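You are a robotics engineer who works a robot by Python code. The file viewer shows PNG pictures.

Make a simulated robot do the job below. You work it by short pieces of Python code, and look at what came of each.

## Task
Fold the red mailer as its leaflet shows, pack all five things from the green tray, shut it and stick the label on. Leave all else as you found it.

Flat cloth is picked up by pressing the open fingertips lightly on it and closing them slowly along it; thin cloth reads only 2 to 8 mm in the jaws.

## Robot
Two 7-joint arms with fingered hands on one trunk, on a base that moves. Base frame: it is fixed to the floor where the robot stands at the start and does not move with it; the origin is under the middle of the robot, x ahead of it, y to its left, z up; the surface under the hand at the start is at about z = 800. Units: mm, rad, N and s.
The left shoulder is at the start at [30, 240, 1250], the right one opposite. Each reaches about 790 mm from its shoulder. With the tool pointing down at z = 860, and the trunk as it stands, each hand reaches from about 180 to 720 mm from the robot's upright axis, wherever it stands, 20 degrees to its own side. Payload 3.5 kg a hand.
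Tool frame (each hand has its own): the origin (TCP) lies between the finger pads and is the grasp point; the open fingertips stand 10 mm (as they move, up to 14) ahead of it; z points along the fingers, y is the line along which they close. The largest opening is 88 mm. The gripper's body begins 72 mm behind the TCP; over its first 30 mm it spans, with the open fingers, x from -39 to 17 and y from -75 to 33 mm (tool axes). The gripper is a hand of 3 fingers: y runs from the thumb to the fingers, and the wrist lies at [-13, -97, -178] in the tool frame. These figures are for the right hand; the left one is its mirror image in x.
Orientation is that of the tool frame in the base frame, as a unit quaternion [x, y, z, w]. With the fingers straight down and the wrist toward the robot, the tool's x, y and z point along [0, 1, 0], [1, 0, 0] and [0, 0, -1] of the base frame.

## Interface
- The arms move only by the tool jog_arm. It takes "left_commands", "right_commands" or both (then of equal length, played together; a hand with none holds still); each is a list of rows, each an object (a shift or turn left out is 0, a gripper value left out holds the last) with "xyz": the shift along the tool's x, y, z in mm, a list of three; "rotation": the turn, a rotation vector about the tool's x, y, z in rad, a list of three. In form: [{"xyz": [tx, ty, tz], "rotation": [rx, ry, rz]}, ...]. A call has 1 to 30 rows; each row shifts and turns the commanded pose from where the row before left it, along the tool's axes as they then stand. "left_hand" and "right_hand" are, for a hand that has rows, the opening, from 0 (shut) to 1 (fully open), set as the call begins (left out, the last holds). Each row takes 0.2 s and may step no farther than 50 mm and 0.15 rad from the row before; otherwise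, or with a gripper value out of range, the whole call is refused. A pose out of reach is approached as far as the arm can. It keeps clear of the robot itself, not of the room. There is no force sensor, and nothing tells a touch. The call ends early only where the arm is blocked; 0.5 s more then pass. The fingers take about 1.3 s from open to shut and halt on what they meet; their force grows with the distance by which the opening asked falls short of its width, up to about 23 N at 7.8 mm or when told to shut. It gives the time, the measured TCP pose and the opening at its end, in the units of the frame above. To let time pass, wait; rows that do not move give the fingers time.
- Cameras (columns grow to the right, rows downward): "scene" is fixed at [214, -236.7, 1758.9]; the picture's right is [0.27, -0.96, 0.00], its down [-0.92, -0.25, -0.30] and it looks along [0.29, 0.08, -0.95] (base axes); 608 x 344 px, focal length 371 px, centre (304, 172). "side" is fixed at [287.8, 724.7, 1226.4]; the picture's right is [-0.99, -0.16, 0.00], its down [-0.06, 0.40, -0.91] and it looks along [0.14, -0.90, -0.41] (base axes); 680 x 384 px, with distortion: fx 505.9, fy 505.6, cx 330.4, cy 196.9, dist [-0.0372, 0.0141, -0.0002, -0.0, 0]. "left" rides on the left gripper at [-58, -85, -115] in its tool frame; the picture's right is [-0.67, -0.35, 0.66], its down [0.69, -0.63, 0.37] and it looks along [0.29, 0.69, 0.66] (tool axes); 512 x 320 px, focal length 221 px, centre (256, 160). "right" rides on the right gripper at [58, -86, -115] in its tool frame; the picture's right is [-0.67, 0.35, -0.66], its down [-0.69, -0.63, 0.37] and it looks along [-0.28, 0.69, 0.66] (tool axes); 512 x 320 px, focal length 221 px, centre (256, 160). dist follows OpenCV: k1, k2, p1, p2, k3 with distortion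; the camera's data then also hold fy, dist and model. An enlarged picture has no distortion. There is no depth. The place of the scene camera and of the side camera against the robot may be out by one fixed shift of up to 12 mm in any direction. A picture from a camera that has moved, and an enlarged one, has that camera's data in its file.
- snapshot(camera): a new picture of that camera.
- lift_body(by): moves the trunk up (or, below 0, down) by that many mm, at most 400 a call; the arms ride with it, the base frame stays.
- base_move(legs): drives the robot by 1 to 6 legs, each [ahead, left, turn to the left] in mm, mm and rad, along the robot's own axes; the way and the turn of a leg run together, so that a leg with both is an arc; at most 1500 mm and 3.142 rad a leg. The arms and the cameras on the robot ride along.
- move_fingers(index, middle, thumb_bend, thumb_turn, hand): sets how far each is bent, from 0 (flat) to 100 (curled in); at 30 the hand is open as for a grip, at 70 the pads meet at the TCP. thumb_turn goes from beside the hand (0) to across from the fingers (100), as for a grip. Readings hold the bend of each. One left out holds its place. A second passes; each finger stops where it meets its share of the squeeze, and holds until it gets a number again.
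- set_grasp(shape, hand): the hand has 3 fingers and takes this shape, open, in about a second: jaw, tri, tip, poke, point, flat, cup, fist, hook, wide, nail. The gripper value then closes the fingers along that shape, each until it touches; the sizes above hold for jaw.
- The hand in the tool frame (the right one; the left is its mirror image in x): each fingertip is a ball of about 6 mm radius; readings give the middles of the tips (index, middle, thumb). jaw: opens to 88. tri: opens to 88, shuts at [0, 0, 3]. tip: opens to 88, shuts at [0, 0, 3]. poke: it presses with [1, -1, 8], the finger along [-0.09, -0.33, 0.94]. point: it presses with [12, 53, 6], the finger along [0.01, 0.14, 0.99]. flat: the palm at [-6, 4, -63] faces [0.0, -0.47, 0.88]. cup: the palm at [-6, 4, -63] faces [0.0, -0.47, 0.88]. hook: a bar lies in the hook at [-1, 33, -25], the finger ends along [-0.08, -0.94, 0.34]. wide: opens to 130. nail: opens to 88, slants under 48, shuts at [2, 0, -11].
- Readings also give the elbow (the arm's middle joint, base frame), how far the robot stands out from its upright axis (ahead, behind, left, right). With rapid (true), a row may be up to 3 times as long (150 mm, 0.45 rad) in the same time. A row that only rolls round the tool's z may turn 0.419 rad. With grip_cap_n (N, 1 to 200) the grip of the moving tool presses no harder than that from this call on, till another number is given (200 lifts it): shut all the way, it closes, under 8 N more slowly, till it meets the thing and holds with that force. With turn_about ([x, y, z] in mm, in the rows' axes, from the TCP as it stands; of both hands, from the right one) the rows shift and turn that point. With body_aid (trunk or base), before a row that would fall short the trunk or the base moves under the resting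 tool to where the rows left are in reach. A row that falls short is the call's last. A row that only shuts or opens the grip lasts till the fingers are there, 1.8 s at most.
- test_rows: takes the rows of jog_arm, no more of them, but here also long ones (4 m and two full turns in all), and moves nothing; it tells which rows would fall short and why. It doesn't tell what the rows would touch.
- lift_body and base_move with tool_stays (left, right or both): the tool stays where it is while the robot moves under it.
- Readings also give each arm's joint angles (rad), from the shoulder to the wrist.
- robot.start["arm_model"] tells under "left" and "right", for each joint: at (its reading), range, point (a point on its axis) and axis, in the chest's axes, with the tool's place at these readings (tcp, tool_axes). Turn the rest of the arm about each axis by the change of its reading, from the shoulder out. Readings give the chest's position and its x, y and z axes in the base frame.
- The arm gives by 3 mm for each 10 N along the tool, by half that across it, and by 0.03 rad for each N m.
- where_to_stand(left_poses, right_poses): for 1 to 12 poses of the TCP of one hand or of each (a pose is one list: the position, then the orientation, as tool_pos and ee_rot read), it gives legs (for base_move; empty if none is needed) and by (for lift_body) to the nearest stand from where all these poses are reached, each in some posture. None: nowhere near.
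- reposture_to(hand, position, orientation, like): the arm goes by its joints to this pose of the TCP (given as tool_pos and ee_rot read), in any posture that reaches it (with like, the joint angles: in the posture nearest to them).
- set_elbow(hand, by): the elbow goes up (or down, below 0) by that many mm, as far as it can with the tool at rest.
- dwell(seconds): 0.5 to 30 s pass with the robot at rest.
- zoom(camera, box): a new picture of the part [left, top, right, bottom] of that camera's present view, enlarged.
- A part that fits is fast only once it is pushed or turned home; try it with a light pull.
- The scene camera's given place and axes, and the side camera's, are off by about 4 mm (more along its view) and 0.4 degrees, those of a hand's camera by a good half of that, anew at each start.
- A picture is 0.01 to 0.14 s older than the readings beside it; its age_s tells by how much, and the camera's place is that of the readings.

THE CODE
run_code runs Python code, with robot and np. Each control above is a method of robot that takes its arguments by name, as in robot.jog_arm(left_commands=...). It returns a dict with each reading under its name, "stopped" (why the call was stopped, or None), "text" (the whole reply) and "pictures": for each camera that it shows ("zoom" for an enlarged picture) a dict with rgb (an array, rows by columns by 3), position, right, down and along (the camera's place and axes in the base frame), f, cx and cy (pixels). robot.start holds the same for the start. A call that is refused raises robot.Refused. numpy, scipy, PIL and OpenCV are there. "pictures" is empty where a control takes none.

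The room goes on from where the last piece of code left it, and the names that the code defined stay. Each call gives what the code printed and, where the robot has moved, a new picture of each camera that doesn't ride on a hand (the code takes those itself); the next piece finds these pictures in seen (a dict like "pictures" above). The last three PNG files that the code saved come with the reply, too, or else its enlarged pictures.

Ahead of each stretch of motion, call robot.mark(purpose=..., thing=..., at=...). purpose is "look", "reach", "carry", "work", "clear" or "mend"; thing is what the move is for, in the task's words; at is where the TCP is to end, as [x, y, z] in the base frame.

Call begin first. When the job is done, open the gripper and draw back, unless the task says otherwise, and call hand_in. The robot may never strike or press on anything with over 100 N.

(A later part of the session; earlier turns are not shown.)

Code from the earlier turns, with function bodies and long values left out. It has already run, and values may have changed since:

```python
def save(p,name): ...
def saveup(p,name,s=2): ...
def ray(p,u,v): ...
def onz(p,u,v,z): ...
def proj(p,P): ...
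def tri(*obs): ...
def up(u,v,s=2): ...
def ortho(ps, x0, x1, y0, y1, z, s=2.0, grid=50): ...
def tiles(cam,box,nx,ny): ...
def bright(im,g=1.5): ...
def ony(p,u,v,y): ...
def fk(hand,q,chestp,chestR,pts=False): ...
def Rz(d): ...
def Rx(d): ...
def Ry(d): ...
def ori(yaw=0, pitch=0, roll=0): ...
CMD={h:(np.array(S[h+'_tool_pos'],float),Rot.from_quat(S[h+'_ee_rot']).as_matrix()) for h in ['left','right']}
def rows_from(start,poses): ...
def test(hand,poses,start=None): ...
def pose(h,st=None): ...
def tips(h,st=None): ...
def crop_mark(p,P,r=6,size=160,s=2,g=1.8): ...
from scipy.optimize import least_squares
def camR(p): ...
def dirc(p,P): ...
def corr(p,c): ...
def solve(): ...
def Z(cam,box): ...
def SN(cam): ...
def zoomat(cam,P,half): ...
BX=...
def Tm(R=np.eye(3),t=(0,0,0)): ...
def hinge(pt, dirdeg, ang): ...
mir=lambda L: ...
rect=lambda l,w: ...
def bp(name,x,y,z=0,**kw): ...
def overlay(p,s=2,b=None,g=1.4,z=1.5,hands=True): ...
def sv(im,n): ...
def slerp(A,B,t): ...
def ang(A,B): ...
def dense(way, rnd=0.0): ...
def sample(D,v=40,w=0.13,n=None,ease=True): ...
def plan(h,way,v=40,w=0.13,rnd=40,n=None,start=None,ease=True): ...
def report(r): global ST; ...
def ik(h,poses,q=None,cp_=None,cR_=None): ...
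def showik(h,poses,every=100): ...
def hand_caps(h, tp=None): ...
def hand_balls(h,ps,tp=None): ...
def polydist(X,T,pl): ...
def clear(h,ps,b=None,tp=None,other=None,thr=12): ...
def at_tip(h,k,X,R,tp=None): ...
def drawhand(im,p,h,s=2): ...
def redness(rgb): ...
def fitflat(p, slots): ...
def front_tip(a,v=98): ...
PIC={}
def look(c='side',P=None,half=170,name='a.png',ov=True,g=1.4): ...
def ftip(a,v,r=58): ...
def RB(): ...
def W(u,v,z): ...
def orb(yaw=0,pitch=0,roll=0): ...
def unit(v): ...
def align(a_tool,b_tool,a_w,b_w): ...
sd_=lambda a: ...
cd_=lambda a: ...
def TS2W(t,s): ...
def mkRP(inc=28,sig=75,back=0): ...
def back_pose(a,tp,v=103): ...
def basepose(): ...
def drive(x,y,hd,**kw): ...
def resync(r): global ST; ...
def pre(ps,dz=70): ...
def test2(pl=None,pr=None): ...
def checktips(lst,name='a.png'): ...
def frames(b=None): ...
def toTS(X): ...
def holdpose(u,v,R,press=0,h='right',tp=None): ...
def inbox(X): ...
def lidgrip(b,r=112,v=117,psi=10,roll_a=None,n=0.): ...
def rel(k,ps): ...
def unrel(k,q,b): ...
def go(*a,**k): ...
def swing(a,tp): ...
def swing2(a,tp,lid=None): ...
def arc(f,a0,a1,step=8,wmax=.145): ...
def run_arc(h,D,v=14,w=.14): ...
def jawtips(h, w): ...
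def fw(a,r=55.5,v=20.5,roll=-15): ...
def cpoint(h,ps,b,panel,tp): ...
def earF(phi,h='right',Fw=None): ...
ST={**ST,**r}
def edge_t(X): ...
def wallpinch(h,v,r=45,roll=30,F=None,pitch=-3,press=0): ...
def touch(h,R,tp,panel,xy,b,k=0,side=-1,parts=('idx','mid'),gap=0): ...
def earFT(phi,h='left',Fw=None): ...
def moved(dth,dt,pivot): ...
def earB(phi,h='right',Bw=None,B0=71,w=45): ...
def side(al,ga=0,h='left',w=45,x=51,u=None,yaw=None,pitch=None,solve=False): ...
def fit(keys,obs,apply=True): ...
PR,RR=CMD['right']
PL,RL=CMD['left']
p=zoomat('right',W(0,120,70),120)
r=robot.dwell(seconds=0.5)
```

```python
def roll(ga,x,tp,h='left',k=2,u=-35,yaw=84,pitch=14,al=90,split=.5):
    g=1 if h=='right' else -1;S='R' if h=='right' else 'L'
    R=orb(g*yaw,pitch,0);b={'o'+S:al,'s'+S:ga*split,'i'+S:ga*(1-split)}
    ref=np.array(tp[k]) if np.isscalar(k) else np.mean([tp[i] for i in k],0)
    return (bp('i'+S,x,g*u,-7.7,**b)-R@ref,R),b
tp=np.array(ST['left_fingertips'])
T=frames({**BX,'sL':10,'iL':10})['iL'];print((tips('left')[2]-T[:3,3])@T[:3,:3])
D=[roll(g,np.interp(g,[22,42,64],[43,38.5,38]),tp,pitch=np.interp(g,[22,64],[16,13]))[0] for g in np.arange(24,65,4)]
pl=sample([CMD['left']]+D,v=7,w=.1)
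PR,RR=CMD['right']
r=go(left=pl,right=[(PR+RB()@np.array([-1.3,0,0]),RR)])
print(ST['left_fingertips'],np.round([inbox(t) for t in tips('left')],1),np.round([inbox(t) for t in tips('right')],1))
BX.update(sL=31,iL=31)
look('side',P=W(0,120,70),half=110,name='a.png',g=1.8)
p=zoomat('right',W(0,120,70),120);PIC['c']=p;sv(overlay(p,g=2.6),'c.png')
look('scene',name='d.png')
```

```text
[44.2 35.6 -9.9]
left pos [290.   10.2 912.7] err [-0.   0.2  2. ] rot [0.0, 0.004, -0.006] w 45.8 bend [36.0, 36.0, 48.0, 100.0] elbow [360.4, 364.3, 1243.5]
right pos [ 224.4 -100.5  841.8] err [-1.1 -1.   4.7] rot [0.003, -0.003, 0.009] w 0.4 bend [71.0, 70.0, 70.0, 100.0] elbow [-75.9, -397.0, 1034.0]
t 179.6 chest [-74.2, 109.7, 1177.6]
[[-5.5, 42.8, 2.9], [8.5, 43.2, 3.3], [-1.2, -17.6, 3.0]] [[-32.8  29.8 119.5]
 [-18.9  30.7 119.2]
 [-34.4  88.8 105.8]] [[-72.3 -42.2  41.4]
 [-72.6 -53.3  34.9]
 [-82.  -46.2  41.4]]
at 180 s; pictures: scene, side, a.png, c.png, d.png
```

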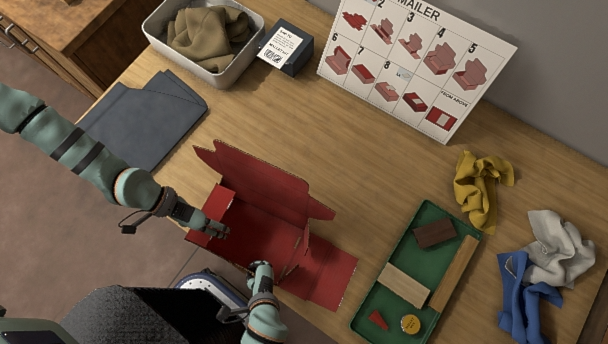

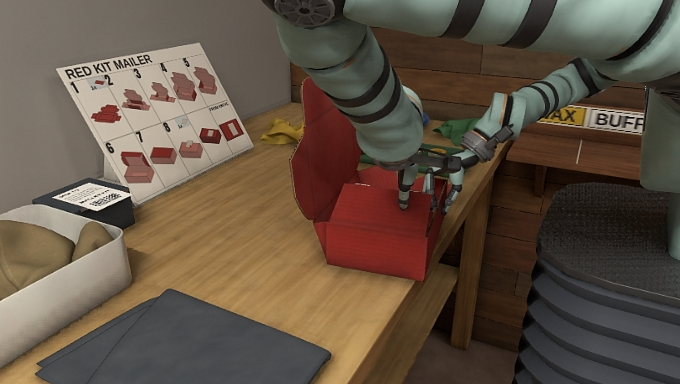

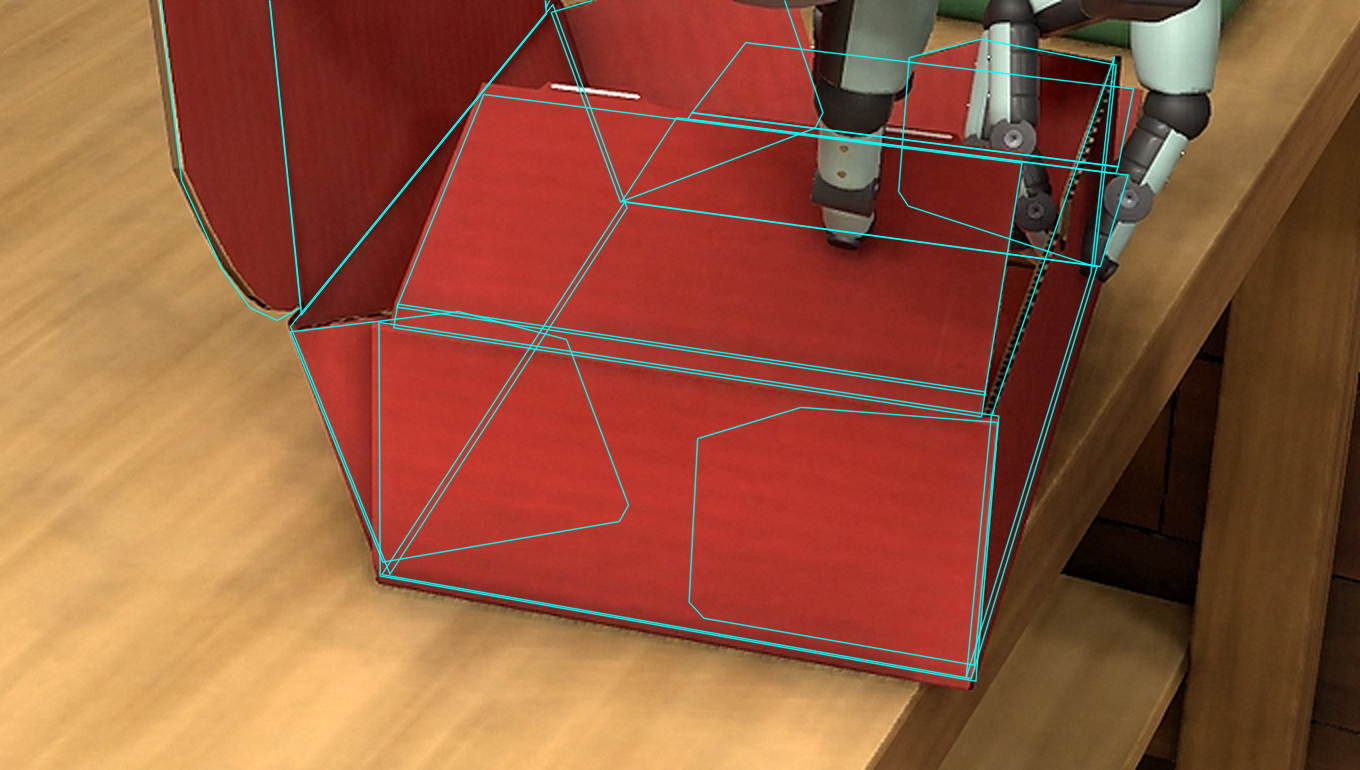

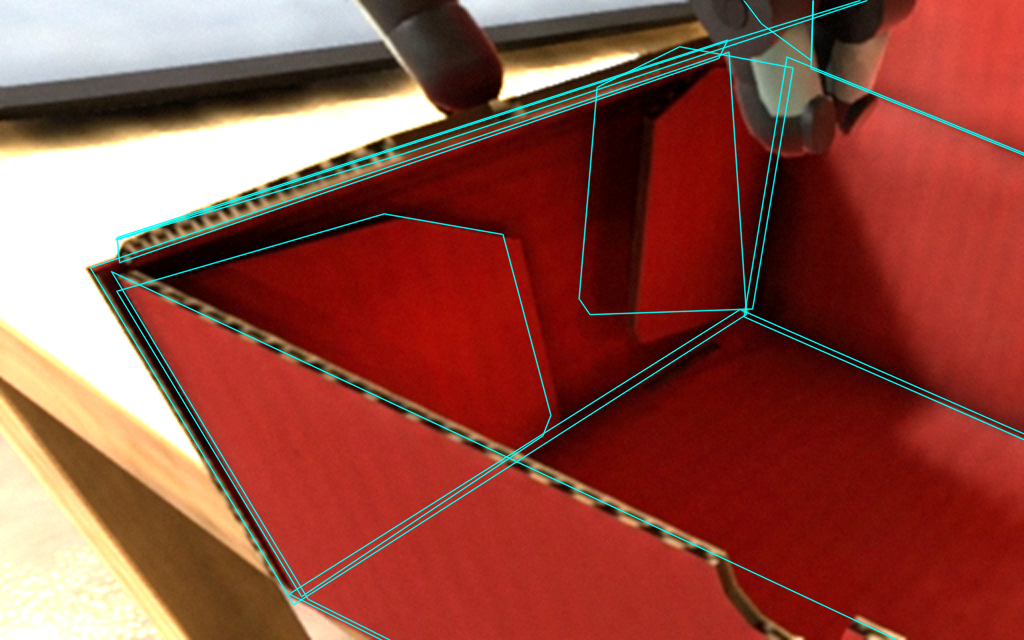

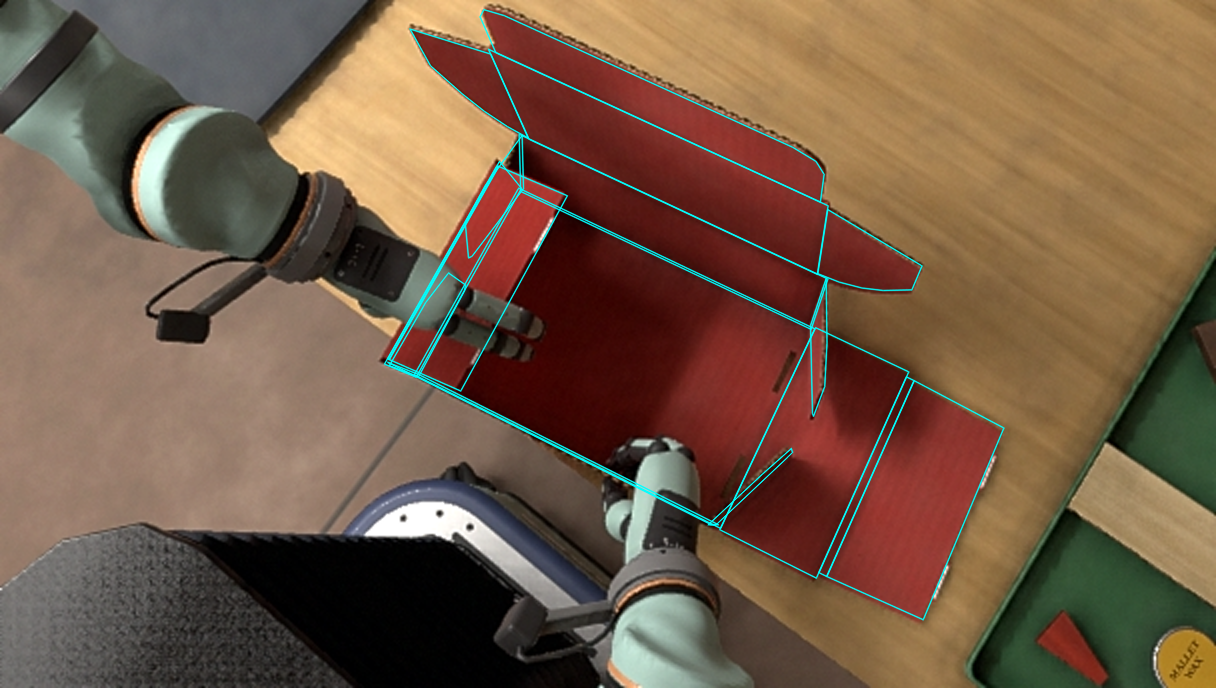

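```python
BX.update(eBL=102)
def earpinch(B,phi,yaw,pitch=12,roll=0,xy=(55,42)):
    X=bp('eBR',xy[0],xy[1],0,B=B,eBR=phi);R=orb(yaw,pitch,roll)
    return (X-R@np.array([0,0,2.5]),R)
E0=earpinch(68.7,67,98);E1=earpinch(85,80,95)
tpr=jawtips('right',40)
print(np.round(inbox(E0[0])),np.round(inbox(E1[0])),clear('right',E0,tp=tpr,thr=25),'|',clear('right',E1,{'B':85,'eBR':80},tp=jawtips('right',3),thr=25,other=('left',CMD['left'])))
P,R=CMD['right']
up_=(P-R[:,2]*58,R)
way=[(P+[0,0,4],R),up_,(E0[0]+[0,0,62]+RB()@np.array([-14,-8,0]),E0[1]),E0]
pr=plan('right',way,v=32,w=.145,rnd=25)
for p in pr: print(np.round(inbox(p[0])),clear('right',p,tp=tpr,other=('left',CMD['left']),thr=14))
print(test2(pr=pr+plan('right',[E1],start=E0,v=6)))
for q in ik('right',pr[::2]+[E1]): print(np.round(q[0],2),np.round(q[1]),np.round(q[2]),round(q[3],3))
```

```text
[  45. -142.   61.] [  26. -130.   51.] eBR:th3 15.7 | lid:palm 20.3; flR:ring 4.8; eBR:mid3 -0.9
[-75. -55.  54.] 
[-71. -72.  79.] F:th3 13.2
[-62. -83.  90.] F:th3 8.7
[-54. -90.  94.] F:th3 7.8
[-45. -96.  97.] F:th3 10.6
[ -37. -102.  100.] 
[ -28. -108.  103.] 
[ -20. -114.  106.] 
[ -11. -120.  109.] 
[  -3. -126.  112.] 
[   6. -132.  115.] 
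[  14. -138.  117.] 
[  23. -144.  117.] 
[  35. -148.  104.] 
[  42. -144.   74.] 
[  45. -142.   61.] 
every row is in reach
[ 0.6  1.1 -1.1  2.3  0.8 -1.   1.7] [ -73. -399. 1046.] [ 121. -192. 1006.] 0.0
[ 0.8  1.2 -1.1  2.3  1.  -0.7  1.4] [ -73. -421. 1105.] [ 135. -234. 1038.] 0.0
[ 1.1  1.3 -1.4  2.1  1.4 -0.4  0.7] [ -51. -426. 1150.] [ 163. -268. 1042.] 0.0
[ 1.2  1.3 -1.4  2.   2.2 -0.4 -0.3] [ -32. -423. 1167.] [ 195. -296. 1046.] 0.0
[ 1.1  1.2 -1.3  1.8  2.4 -0.8 -0.6] [ -23. -418. 1142.] [ 231. -319. 1052.] 0.0
[ 1.1  1.1 -1.2  1.6  2.6 -1.1 -0.8] [  -1. -409. 1131.] [ 268. -337. 1061.] 0.0
[ 1.1  1.  -1.1  1.4  2.7 -1.4 -1. ] [  27. -395. 1125.] [ 305. -348. 1068.] 0.0
[ 1.1  0.9 -1.2  1.2  2.7 -1.5 -1.2] [  56. -370. 1099.] [ 333. -348. 1027.] 0.0
[ 1.1  0.9 -1.2  1.3  2.6 -1.3 -1.2] [  42. -375. 1090.] [ 313. -332. 1004.] 0.0
at 180 s; pictures: scene, side
```

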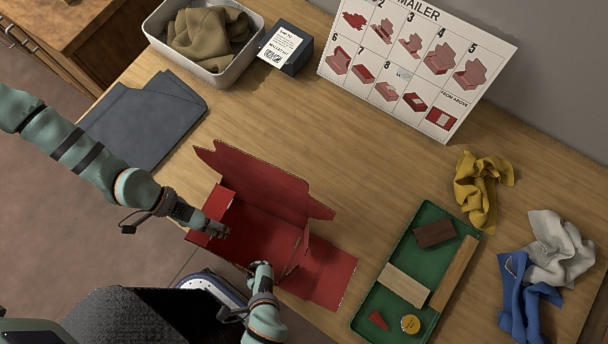

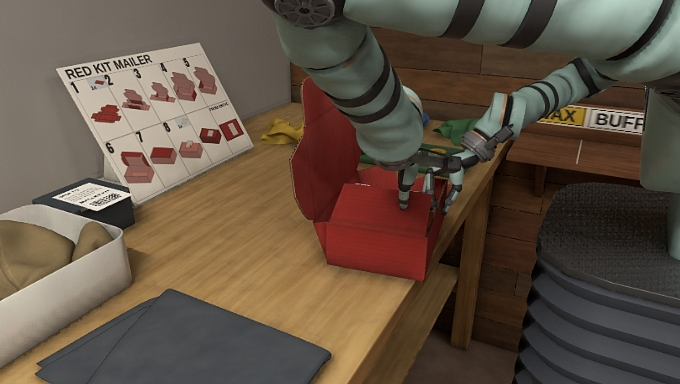

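```python
E0=earpinch(68.7,67,96,roll=-6);E1=earpinch(85,80,94,roll=-20)
print(clear('right',E1,{'B':85,'eBR':80},tp=jawtips('right',3),thr=25))
P,R=CMD['right']
way=[(P+[0,0,7]-R[:,2]*60,R),(E0[0]+[0,0,60]+RB()@np.array([-14,-8,0]),E0[1]),E0]
pr=[(P+[0,0,3],R),(P+[0,0,6],R),(P+[0,0,7],R)]+plan('right',way,v=32,w=.145,rnd=25,start=(P+[0,0,7],R))
robot.mark(purpose='reach',thing='back wall of the red mailer (hold it upright by its ear)',at=[float(x) for x in E0[0]])
r=go(right=pr,rh=0.45)
print(ST['left_fingertips'],np.round([inbox(t) for t in tips('left')],1),np.round([inbox(t) for t in tips('right')],1))
look('side',P=W(0,120,70),half=110,name='a.png',g=1.8)
look('right',half=None,name='c.png',g=1.8)
look('scene',name='d.png')
```

```text
eBR:mid3 -1.7; eFR:th2 22.1
left pos [290.1   9.5 912.5] err [ 0.1 -0.5  1.8] rot [0.0, 0.006, -0.006] w 43.3 bend [36.0, 36.0, 63.0, 100.0] elbow [360.4, 364.3, 1243.5]
right pos [ 327.3 -216.3  862.7] err [-0.4 -1.8  1.2] rot [0.001, 0.003, 0.001] w 39.1 bend [53.0, 52.0, 52.0, 100.0] elbow [27.9, -379.4, 1077.2]
t 183.7 chest [-72.8, 108.2, 1179.1]
[[-5.5, 42.8, 2.9], [8.5, 43.2, 3.3], [-0.9, -15.3, 1.5]] [[-32.6  29.1 119.3]
 [-18.6  30.  119. ]
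 [-33.7  86.2 107.6]] [[  36.9 -118.8   64.7]
 [  50.8 -117.    66. ]
 [  47.6 -169.6   55.2]]
at 184 s; pictures: scene, side, a.png, c.png, d.png
```

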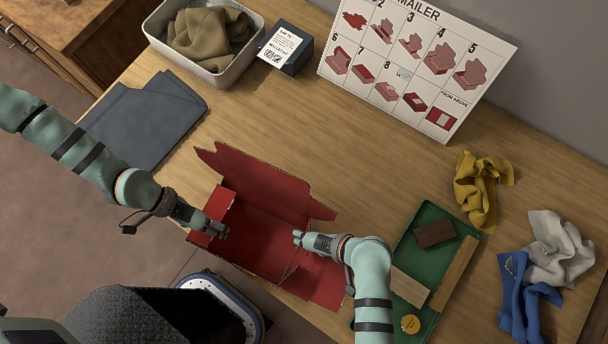

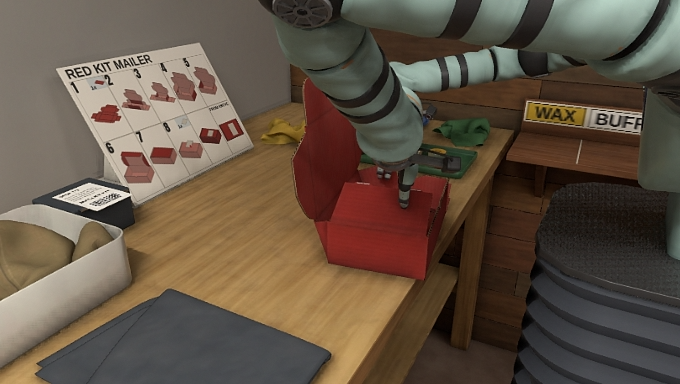

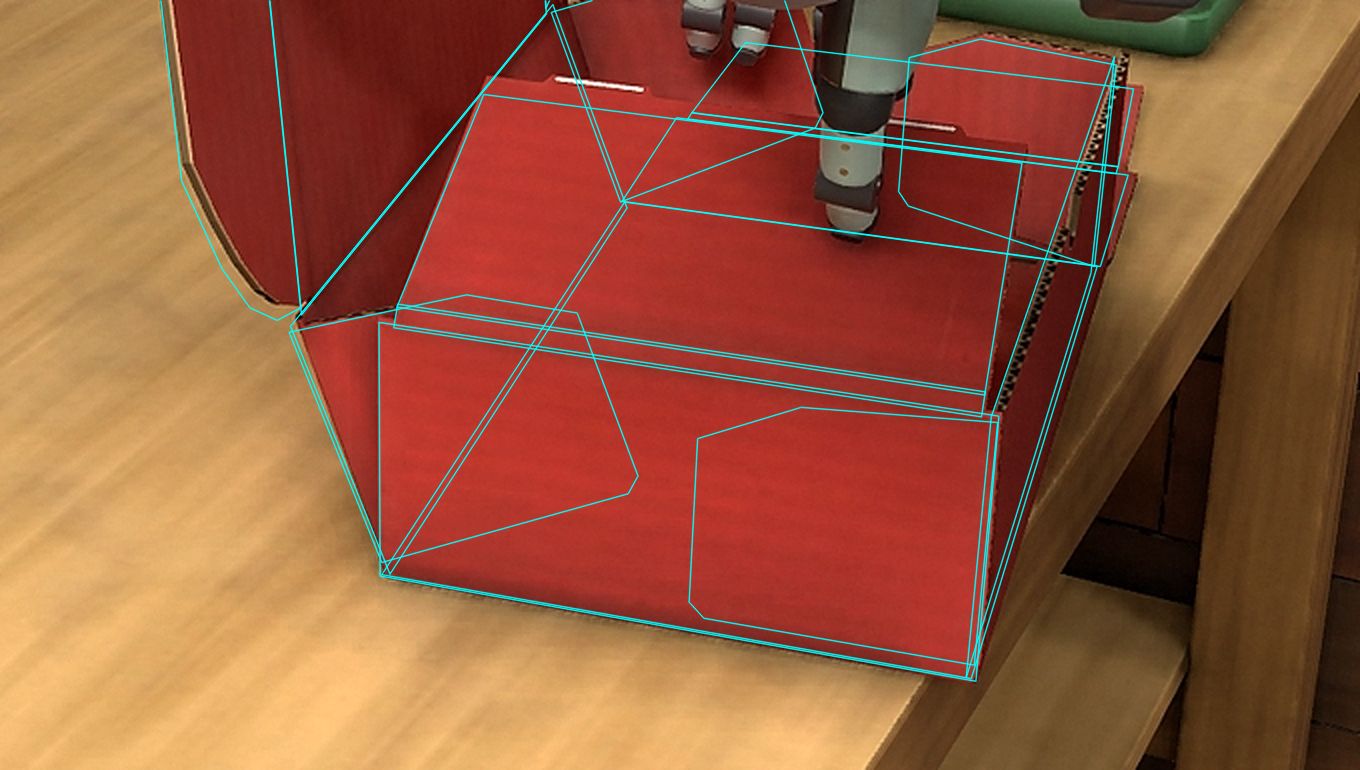

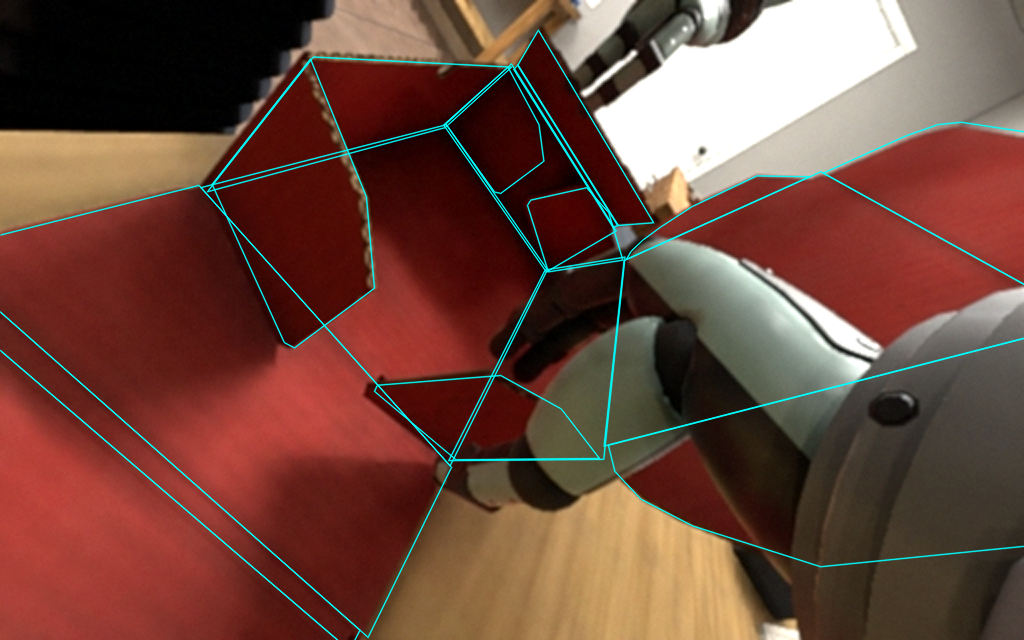

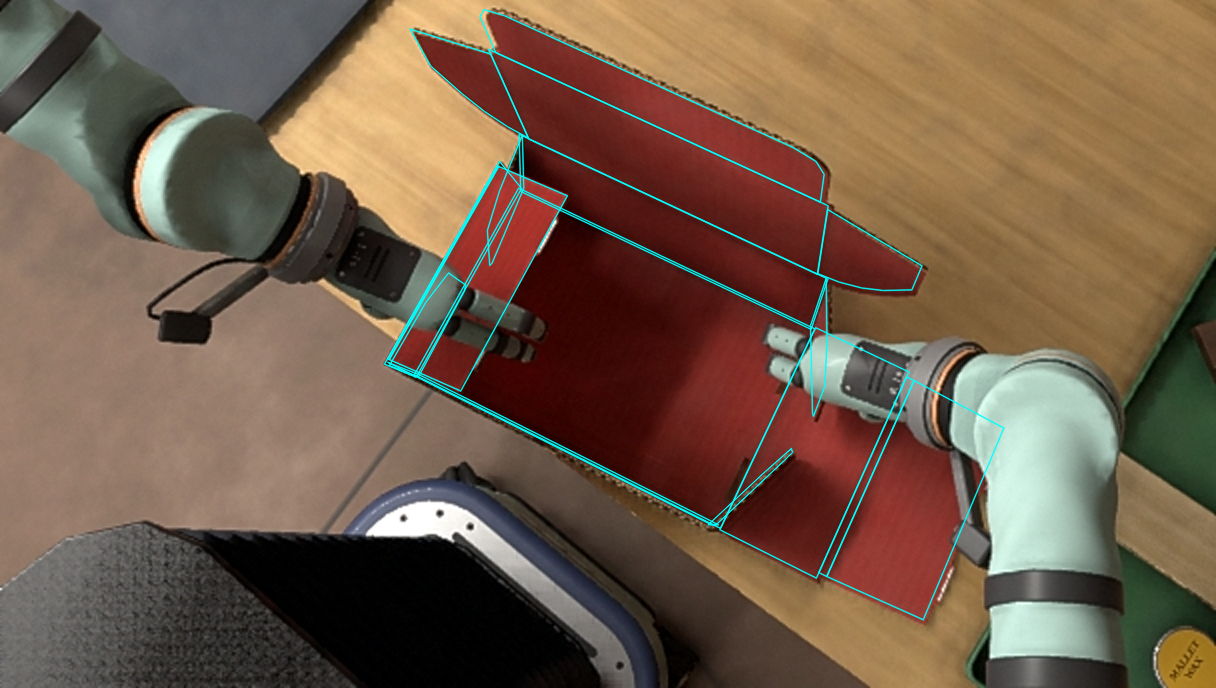

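```python
c=W(-1.2,-2,0);BX.update(x=c[0],y=c[1])
r=go(right=[CMD['right']],rh=0.0,quiet=True)
r=robot.dwell(seconds=0.5);report(r)
tpR=np.array(ST['right_fingertips']);print(tpR,np.round([inbox(t) for t in tips('right')],1))
qR=(tpR[0]*.25+tpR[1]*.25+tpR[2]*.5);X=pose('right')[0]+pose('right')[1]@qR
T=frames()['eBR'];print('in ear',(X-T[:3,3])@T[:3,:3])
look('right',half=None,name='c.png',g=1.8)
```

```text
left pos [290.1   9.5 912.5] err [ 0.1 -0.5  1.8] rot [0.0, 0.004, -0.004] w 42.7 bend [36.0, 36.0, 63.0, 100.0] elbow [360.4, 364.3, 1243.5]
right pos [ 326.3 -215.8  861.9] err [-1.4 -1.3  0.4] rot [-0.001, 0.003, 0.001] w 2.0 bend [72.0, 70.0, 67.0, 100.0] elbow [28.4, -380.5, 1077.9]
t 186.2 chest [-72.9, 108.3, 1179.1]
[[ 3.7  2.   1.8]
 [-9.   5.1  3.1]
 [ 0.5 -8.   1.4]] [[  40.7 -139.8   60.2]
 [  53.  -135.5   60.8]
 [  44.8 -149.4   58.8]]
in ear [54.8 43.1 -0. ]
at 186 s; pictures: scene, side, c.png
```

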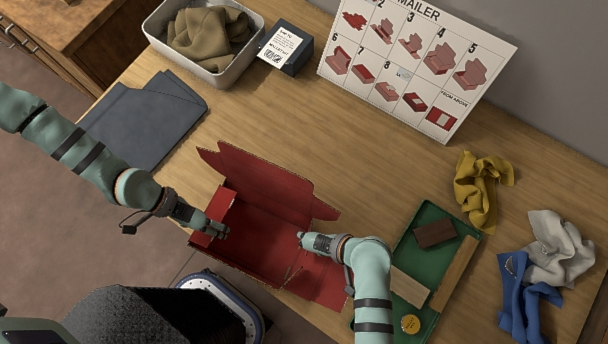

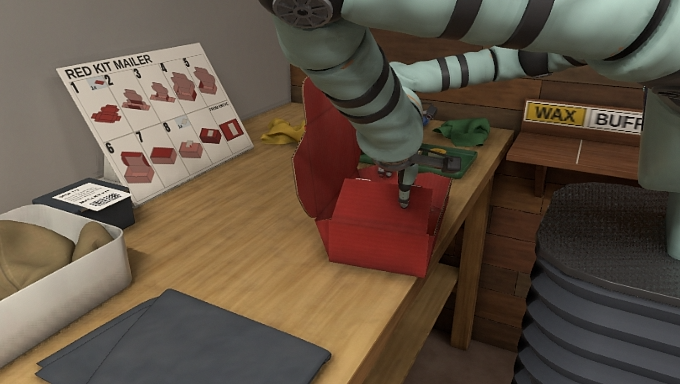

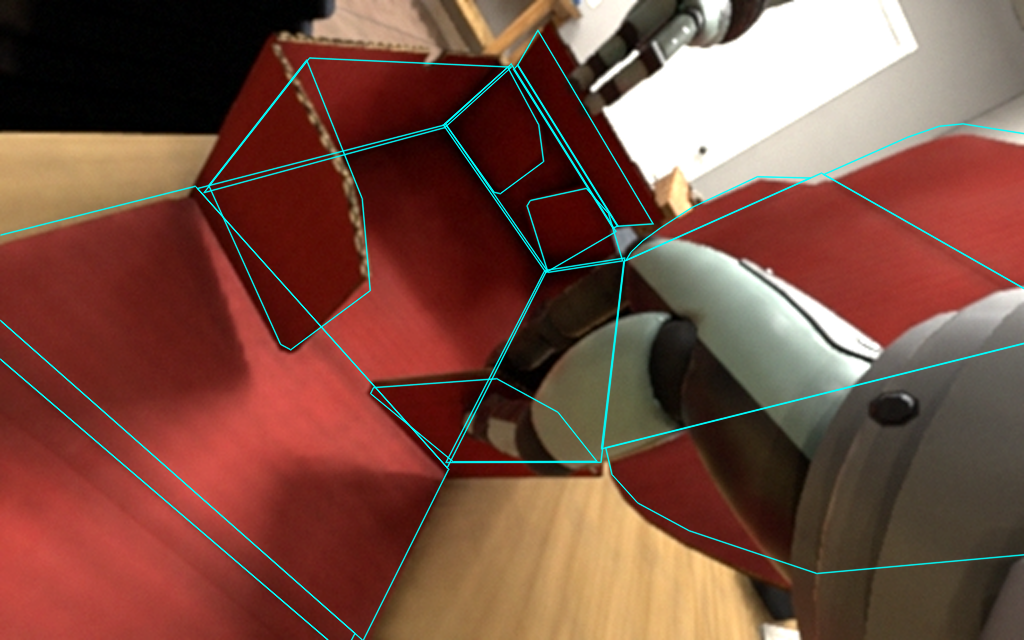

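```python
look('side',P=W(0,120,70),half=110,name='a.png',g=1.8)
look('left',half=None,name='b.png',g=1.8)
look('scene',name='d.png')
```

```text
at 186 s; pictures: a.png, b.png, d.png
```

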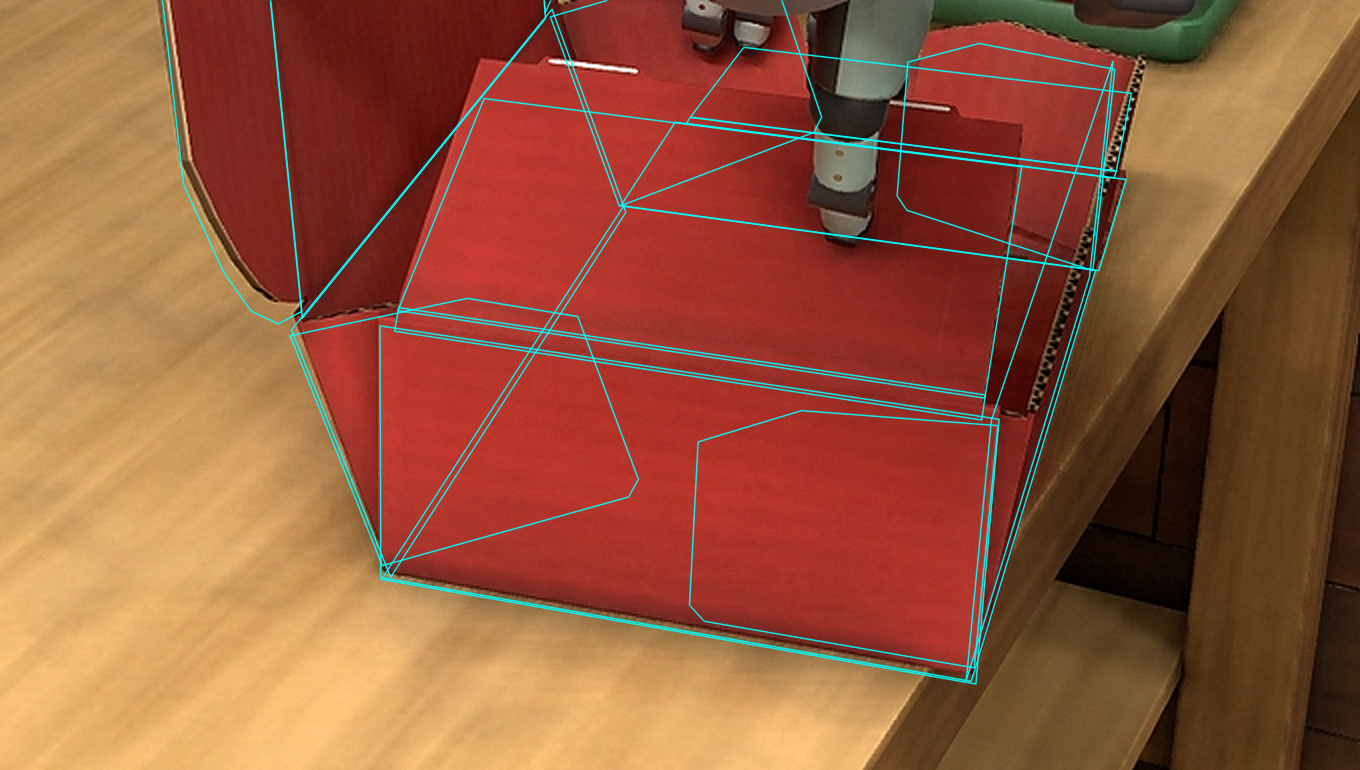

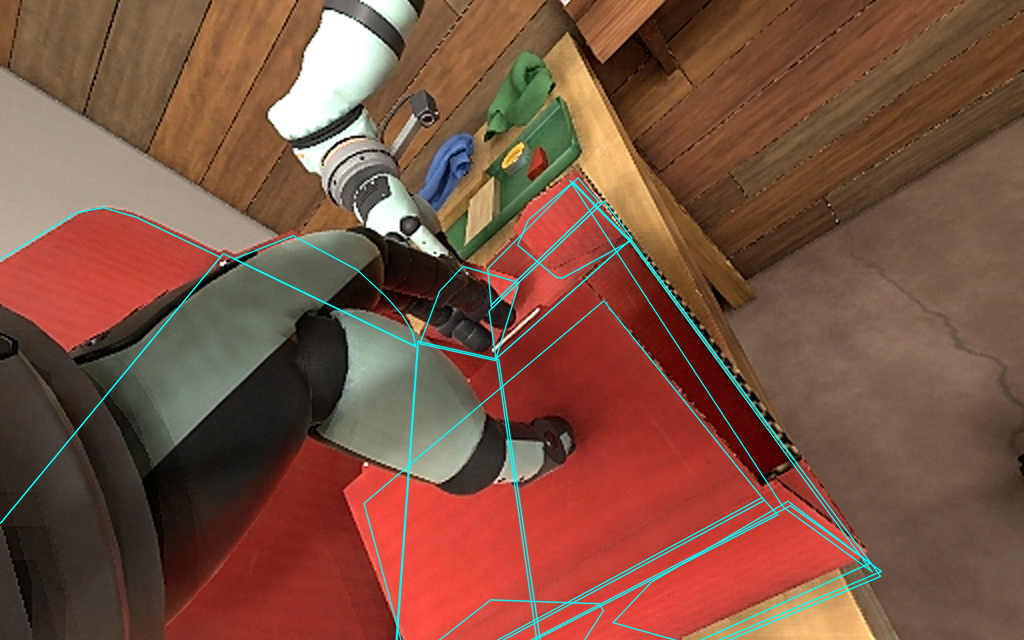

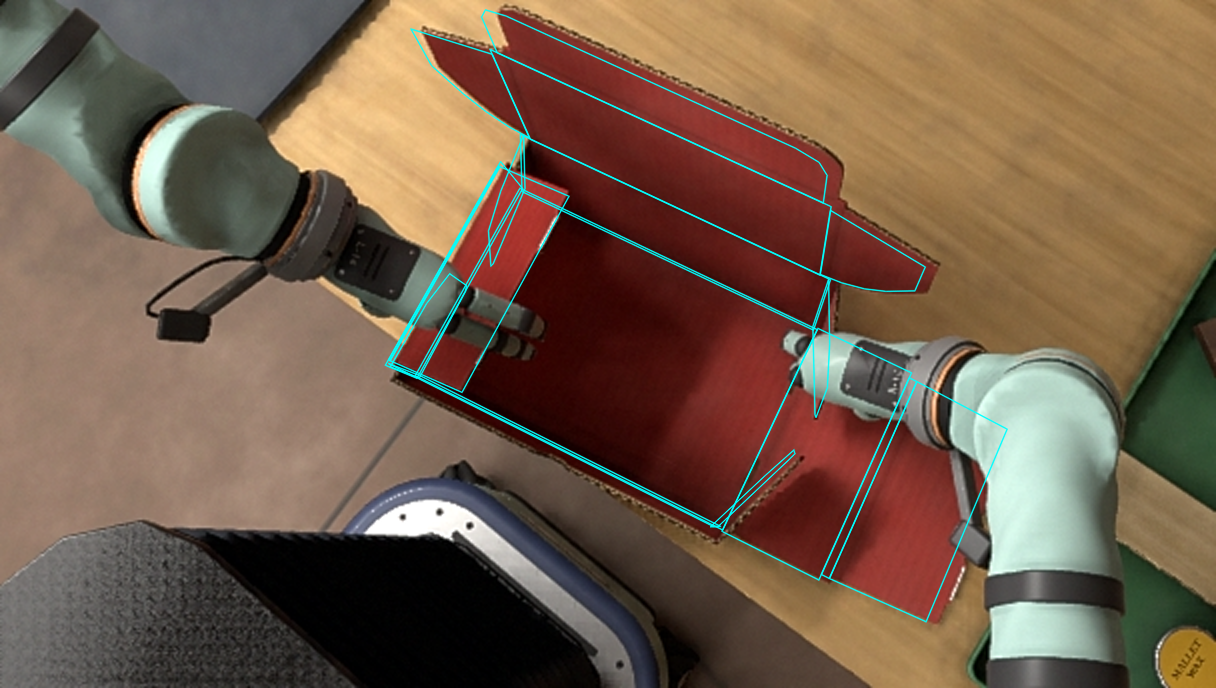

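```python
fit(['x','y','th'],[('a','base',(77.5,124.2,-1.5),(386,571)),('a','base',(-77.5,124.2,-1.5),(977,676)),('d','iR',(71,-70.5),(938,624)),('c','base',(76.5,-122.7),(445,477)),('c','base',(-76.5,-122.7),(197,189))])
fit(['oL','F','B'],[('a','oL',(74,-77.5,-1.5),(380,317)),('a','oL',(74,77.5,-1.5),(1001,408)),('a','F',(73,-120.3,0),(1031,412)),('a','F',(73,120.3,0),(1140,58)),('a','B',(73,120.3,0),(298,322)),('d','B',(73,-120.3,0),(839,284))])
BX['sL']=27
fit(['iL'],[('a','iL',(71,70.5,-1.5),(1022,124)),('a','iL',(71,-70.5,-1.5),(481,59)),('d','iL',(71,-70.5,-1.5),(569,192))])
fit(['lid'],[('d','flL',(63,-120),(423,28)),('d','flR',(63,120),(938,265))])
Xp=pose('right')[0]+pose('right')[1]@qR
for ph in (62,65,68,71,74):
    T=frames({**BX,'eBR':ph})['eBR'];print(ph,(Xp-T[:3,3])@T[:3,:3])
T=frames()['iL'];print('thumb',(tips('left')[2]-T[:3,3])@T[:3,:3])
look('side',P=W(0,120,70),half=110,name='a.png',g=1.8)
look('right',half=None,name='c.png',g=1.8)
```

```text
{'x': 306.4, 'y': -74.9, 'th': -0.1687} res mm [1.8 1.1 1.4 1.3 5.5]
{'oL': 90.8, 'F': 84.0, 'B': 70.0} res mm [1.3 0.4 0.3 0.4 0.9 1.5]
{'iL': 26.9} res mm [0.8 0.9 1.5]
{'lid': 12.8} res mm [1.1 1. ]
62 [51.8 43.8  8.4]
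65 [52.2 43.8  5.7]
68 [52.4 43.8  2.9]
71 [52.5 43.8  0.2]
74 [52.5 43.8 -2.6]
thumb [36.8 33.2 -6.9]
at 186 s; pictures: a.png, c.png
```

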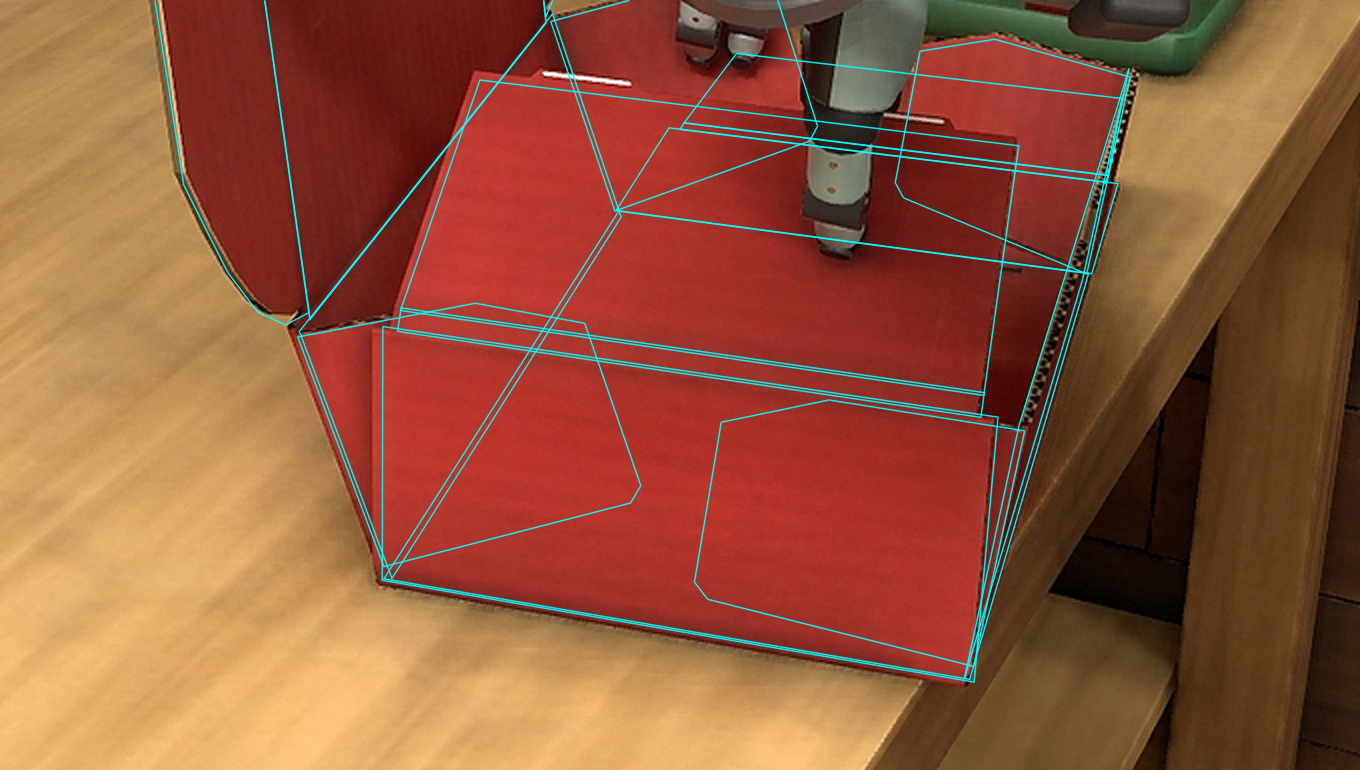

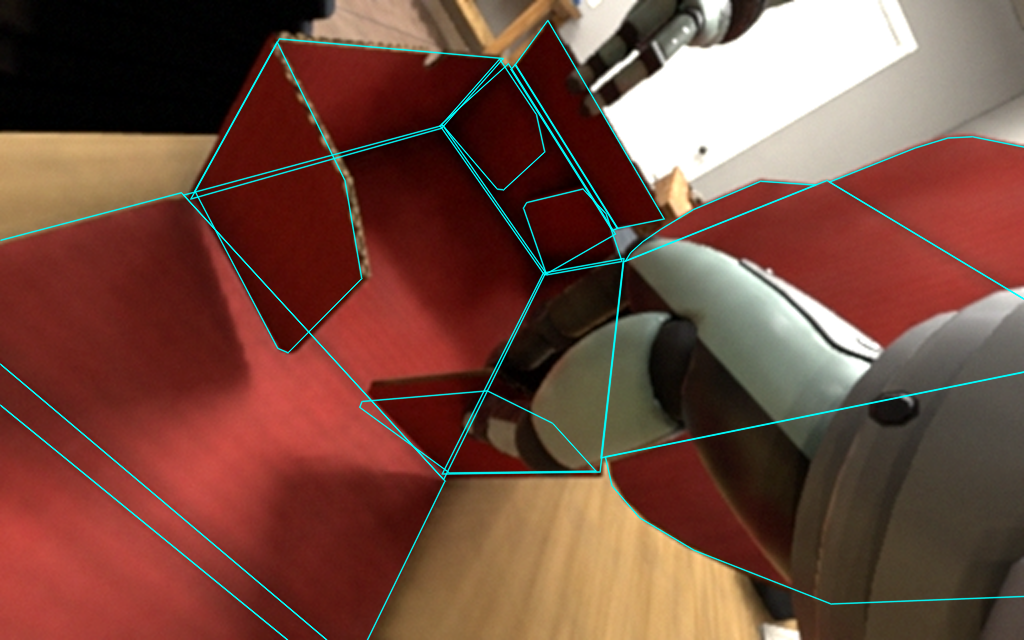

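```python
BX['eBR']=71
tp=np.array(ST['left_fingertips']);eR=CMD['right'][0]-pose('right')[0]
Rr0=CMD['right'][1]
def ep(s):
    B=70+16*s;phi=71+9*s;R=slerp(Rr0,orb(94,12,-20),s)
    return (bp('eBR',52.5,43.8,0,B=B,eBR=phi)-R@qR+eR*(1-s),R)
ss=[.06,.17,.32,.48,.64,.8,.93,1,1,1,1]
gs=[55,56,58,61,65,70,76,82,87,91,93]
pr=[ep(s) for s in ss]
pl=[roll(g,37.5,tp,u=-33.3,pitch=np.interp(g,[54,93],[13,10]),al=90.5)[0] for g in gs]
print(np.round(inbox(CMD['left'][0]),1),np.round(inbox(pl[0][0]),1),np.round(inbox(CMD['right'][0]),1),np.round(inbox(pr[0][0]),1))
robot.mark(purpose='work',thing='left inner wall of the red mailer (roll it over, back wall held upright)',at=[float(x) for x in pl[-1][0]])
r=go(left=pl,right=pr)
print(ST['left_fingertips'],np.round([inbox(t) for t in tips('left')],1))
BX.update(B=86,eBR=80,eBL=90,sL=46,iL=46,lid=17)
look('side',P=W(0,120,70),half=110,name='a.png',g=1.8)
look('right',half=None,name='c.png',g=1.8)
look('scene',name='d.png')
```

```text
[-30.4  80.9 110.7] [-30.3  80.4 113.2] [  44.5 -134.    61.5] [  43.4 -133.8   60.9]
left pos [287.2  -4.8 889.9] err [-0.7 -1.3  0.7] rot [-0.002, 0.0, -0.004] w 43.3 bend [36.0, 36.0, 50.0, 100.0] elbow [364.9, 335.1, 1234.3]
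right pos [ 309.2 -207.6  850.4] err [-1.6 -2.4 -0.3] rot [-0.001, -0.003, 0.003] w 2.0 bend [72.0, 71.0, 67.0, 100.0] elbow [-29.7, -395.6, 1058.9]
t 188.6 chest [-73.3, 108.3, 1179.1]
[[-5.5, 42.8, 2.9], [8.5, 43.2, 3.3], [-1.0, -15.7, 1.6]] [[-31.9  22.9  94.5]
 [-17.9  23.9  94.2]
 [-33.2  80.9  85.6]]
at 189 s; pictures: scene, side, a.png, c.png, d.png
```

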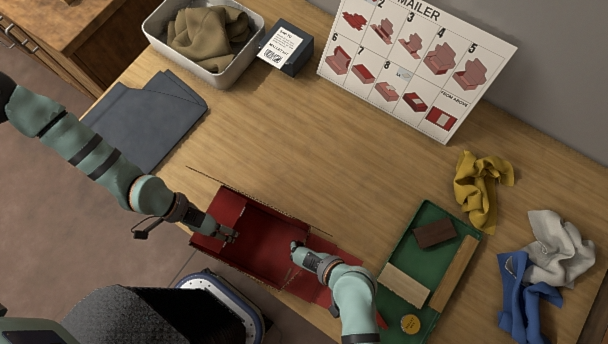

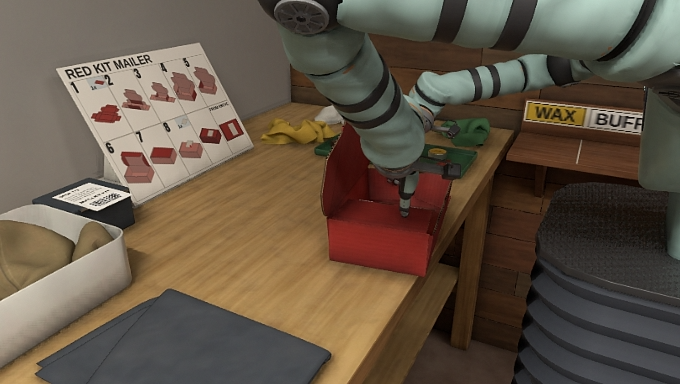

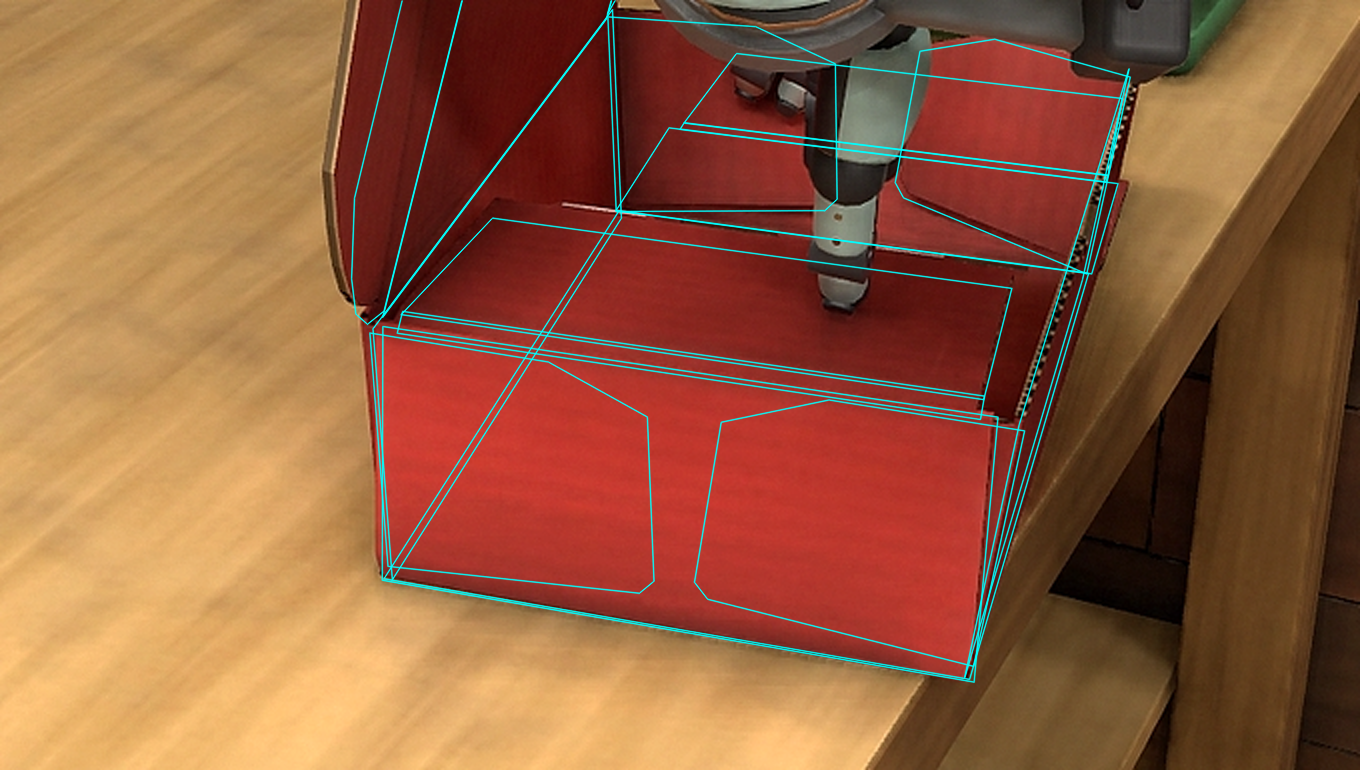

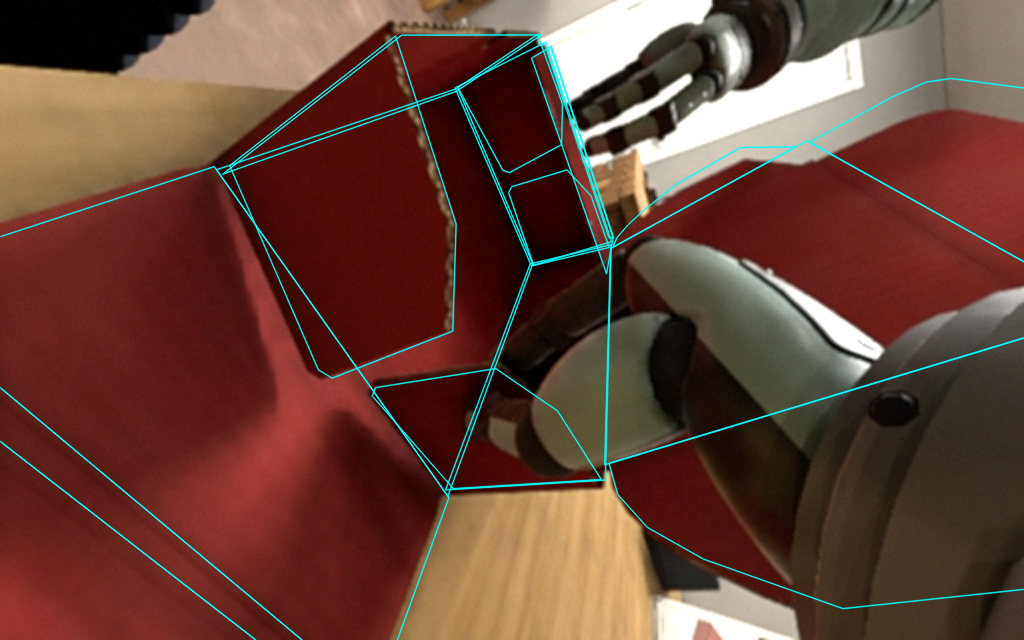

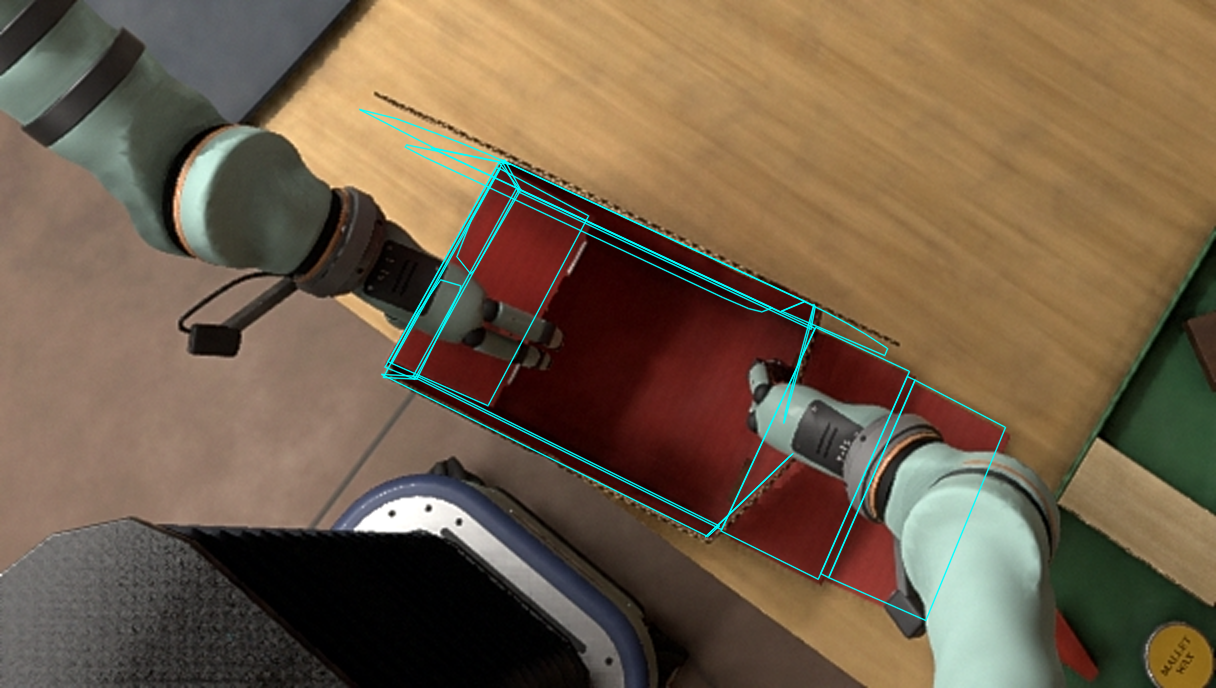

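```python
c=W(-1.5,-2,0);BX.update(x=c[0],y=c[1],B=85,lid=14,sL=44,iL=45)
r=robot.move_fingers(index=68,middle=69,hand='left');report(r)
tp=np.array(ST['left_fingertips']);T=frames()['iL']
print(tp,[np.round((t-T[:3,3])@T[:3,:3],1).tolist() for t in tips('left')])
look('left',half=None,name='b.png',g=1.8)
look('scene',P=W(0,80,70),half=70,name='d.png',g=1.8)
```

```text
left pos [287.2  -5.  889.7] err [-0.7 -1.5  0.5] rot [-0.002, 0.0, -0.004] w 9.0 bend [67.0, 65.0, 62.0, 100.0] elbow [364.9, 335.1, 1234.3]
right pos [ 309.2 -207.6  850.4] err [-1.6 -2.4 -0.3] rot [-0.001, -0.003, 0.003] w 2.0 bend [72.0, 71.0, 67.0, 100.0] elbow [-29.7, -395.6, 1058.9]
t 190.1 chest [-73.2, 108.2, 1179.1]
[[ -4.8   8.6   4.4]
 [  8.9  11.    4.6]
 [ -2.5 -15.4   1.7]] [[59.5, 33.0, -6.9], [60.5, 19.1, -7.1], [35.2, 33.1, -5.4]]
at 190 s; pictures: scene, side, b.png, d.png
```

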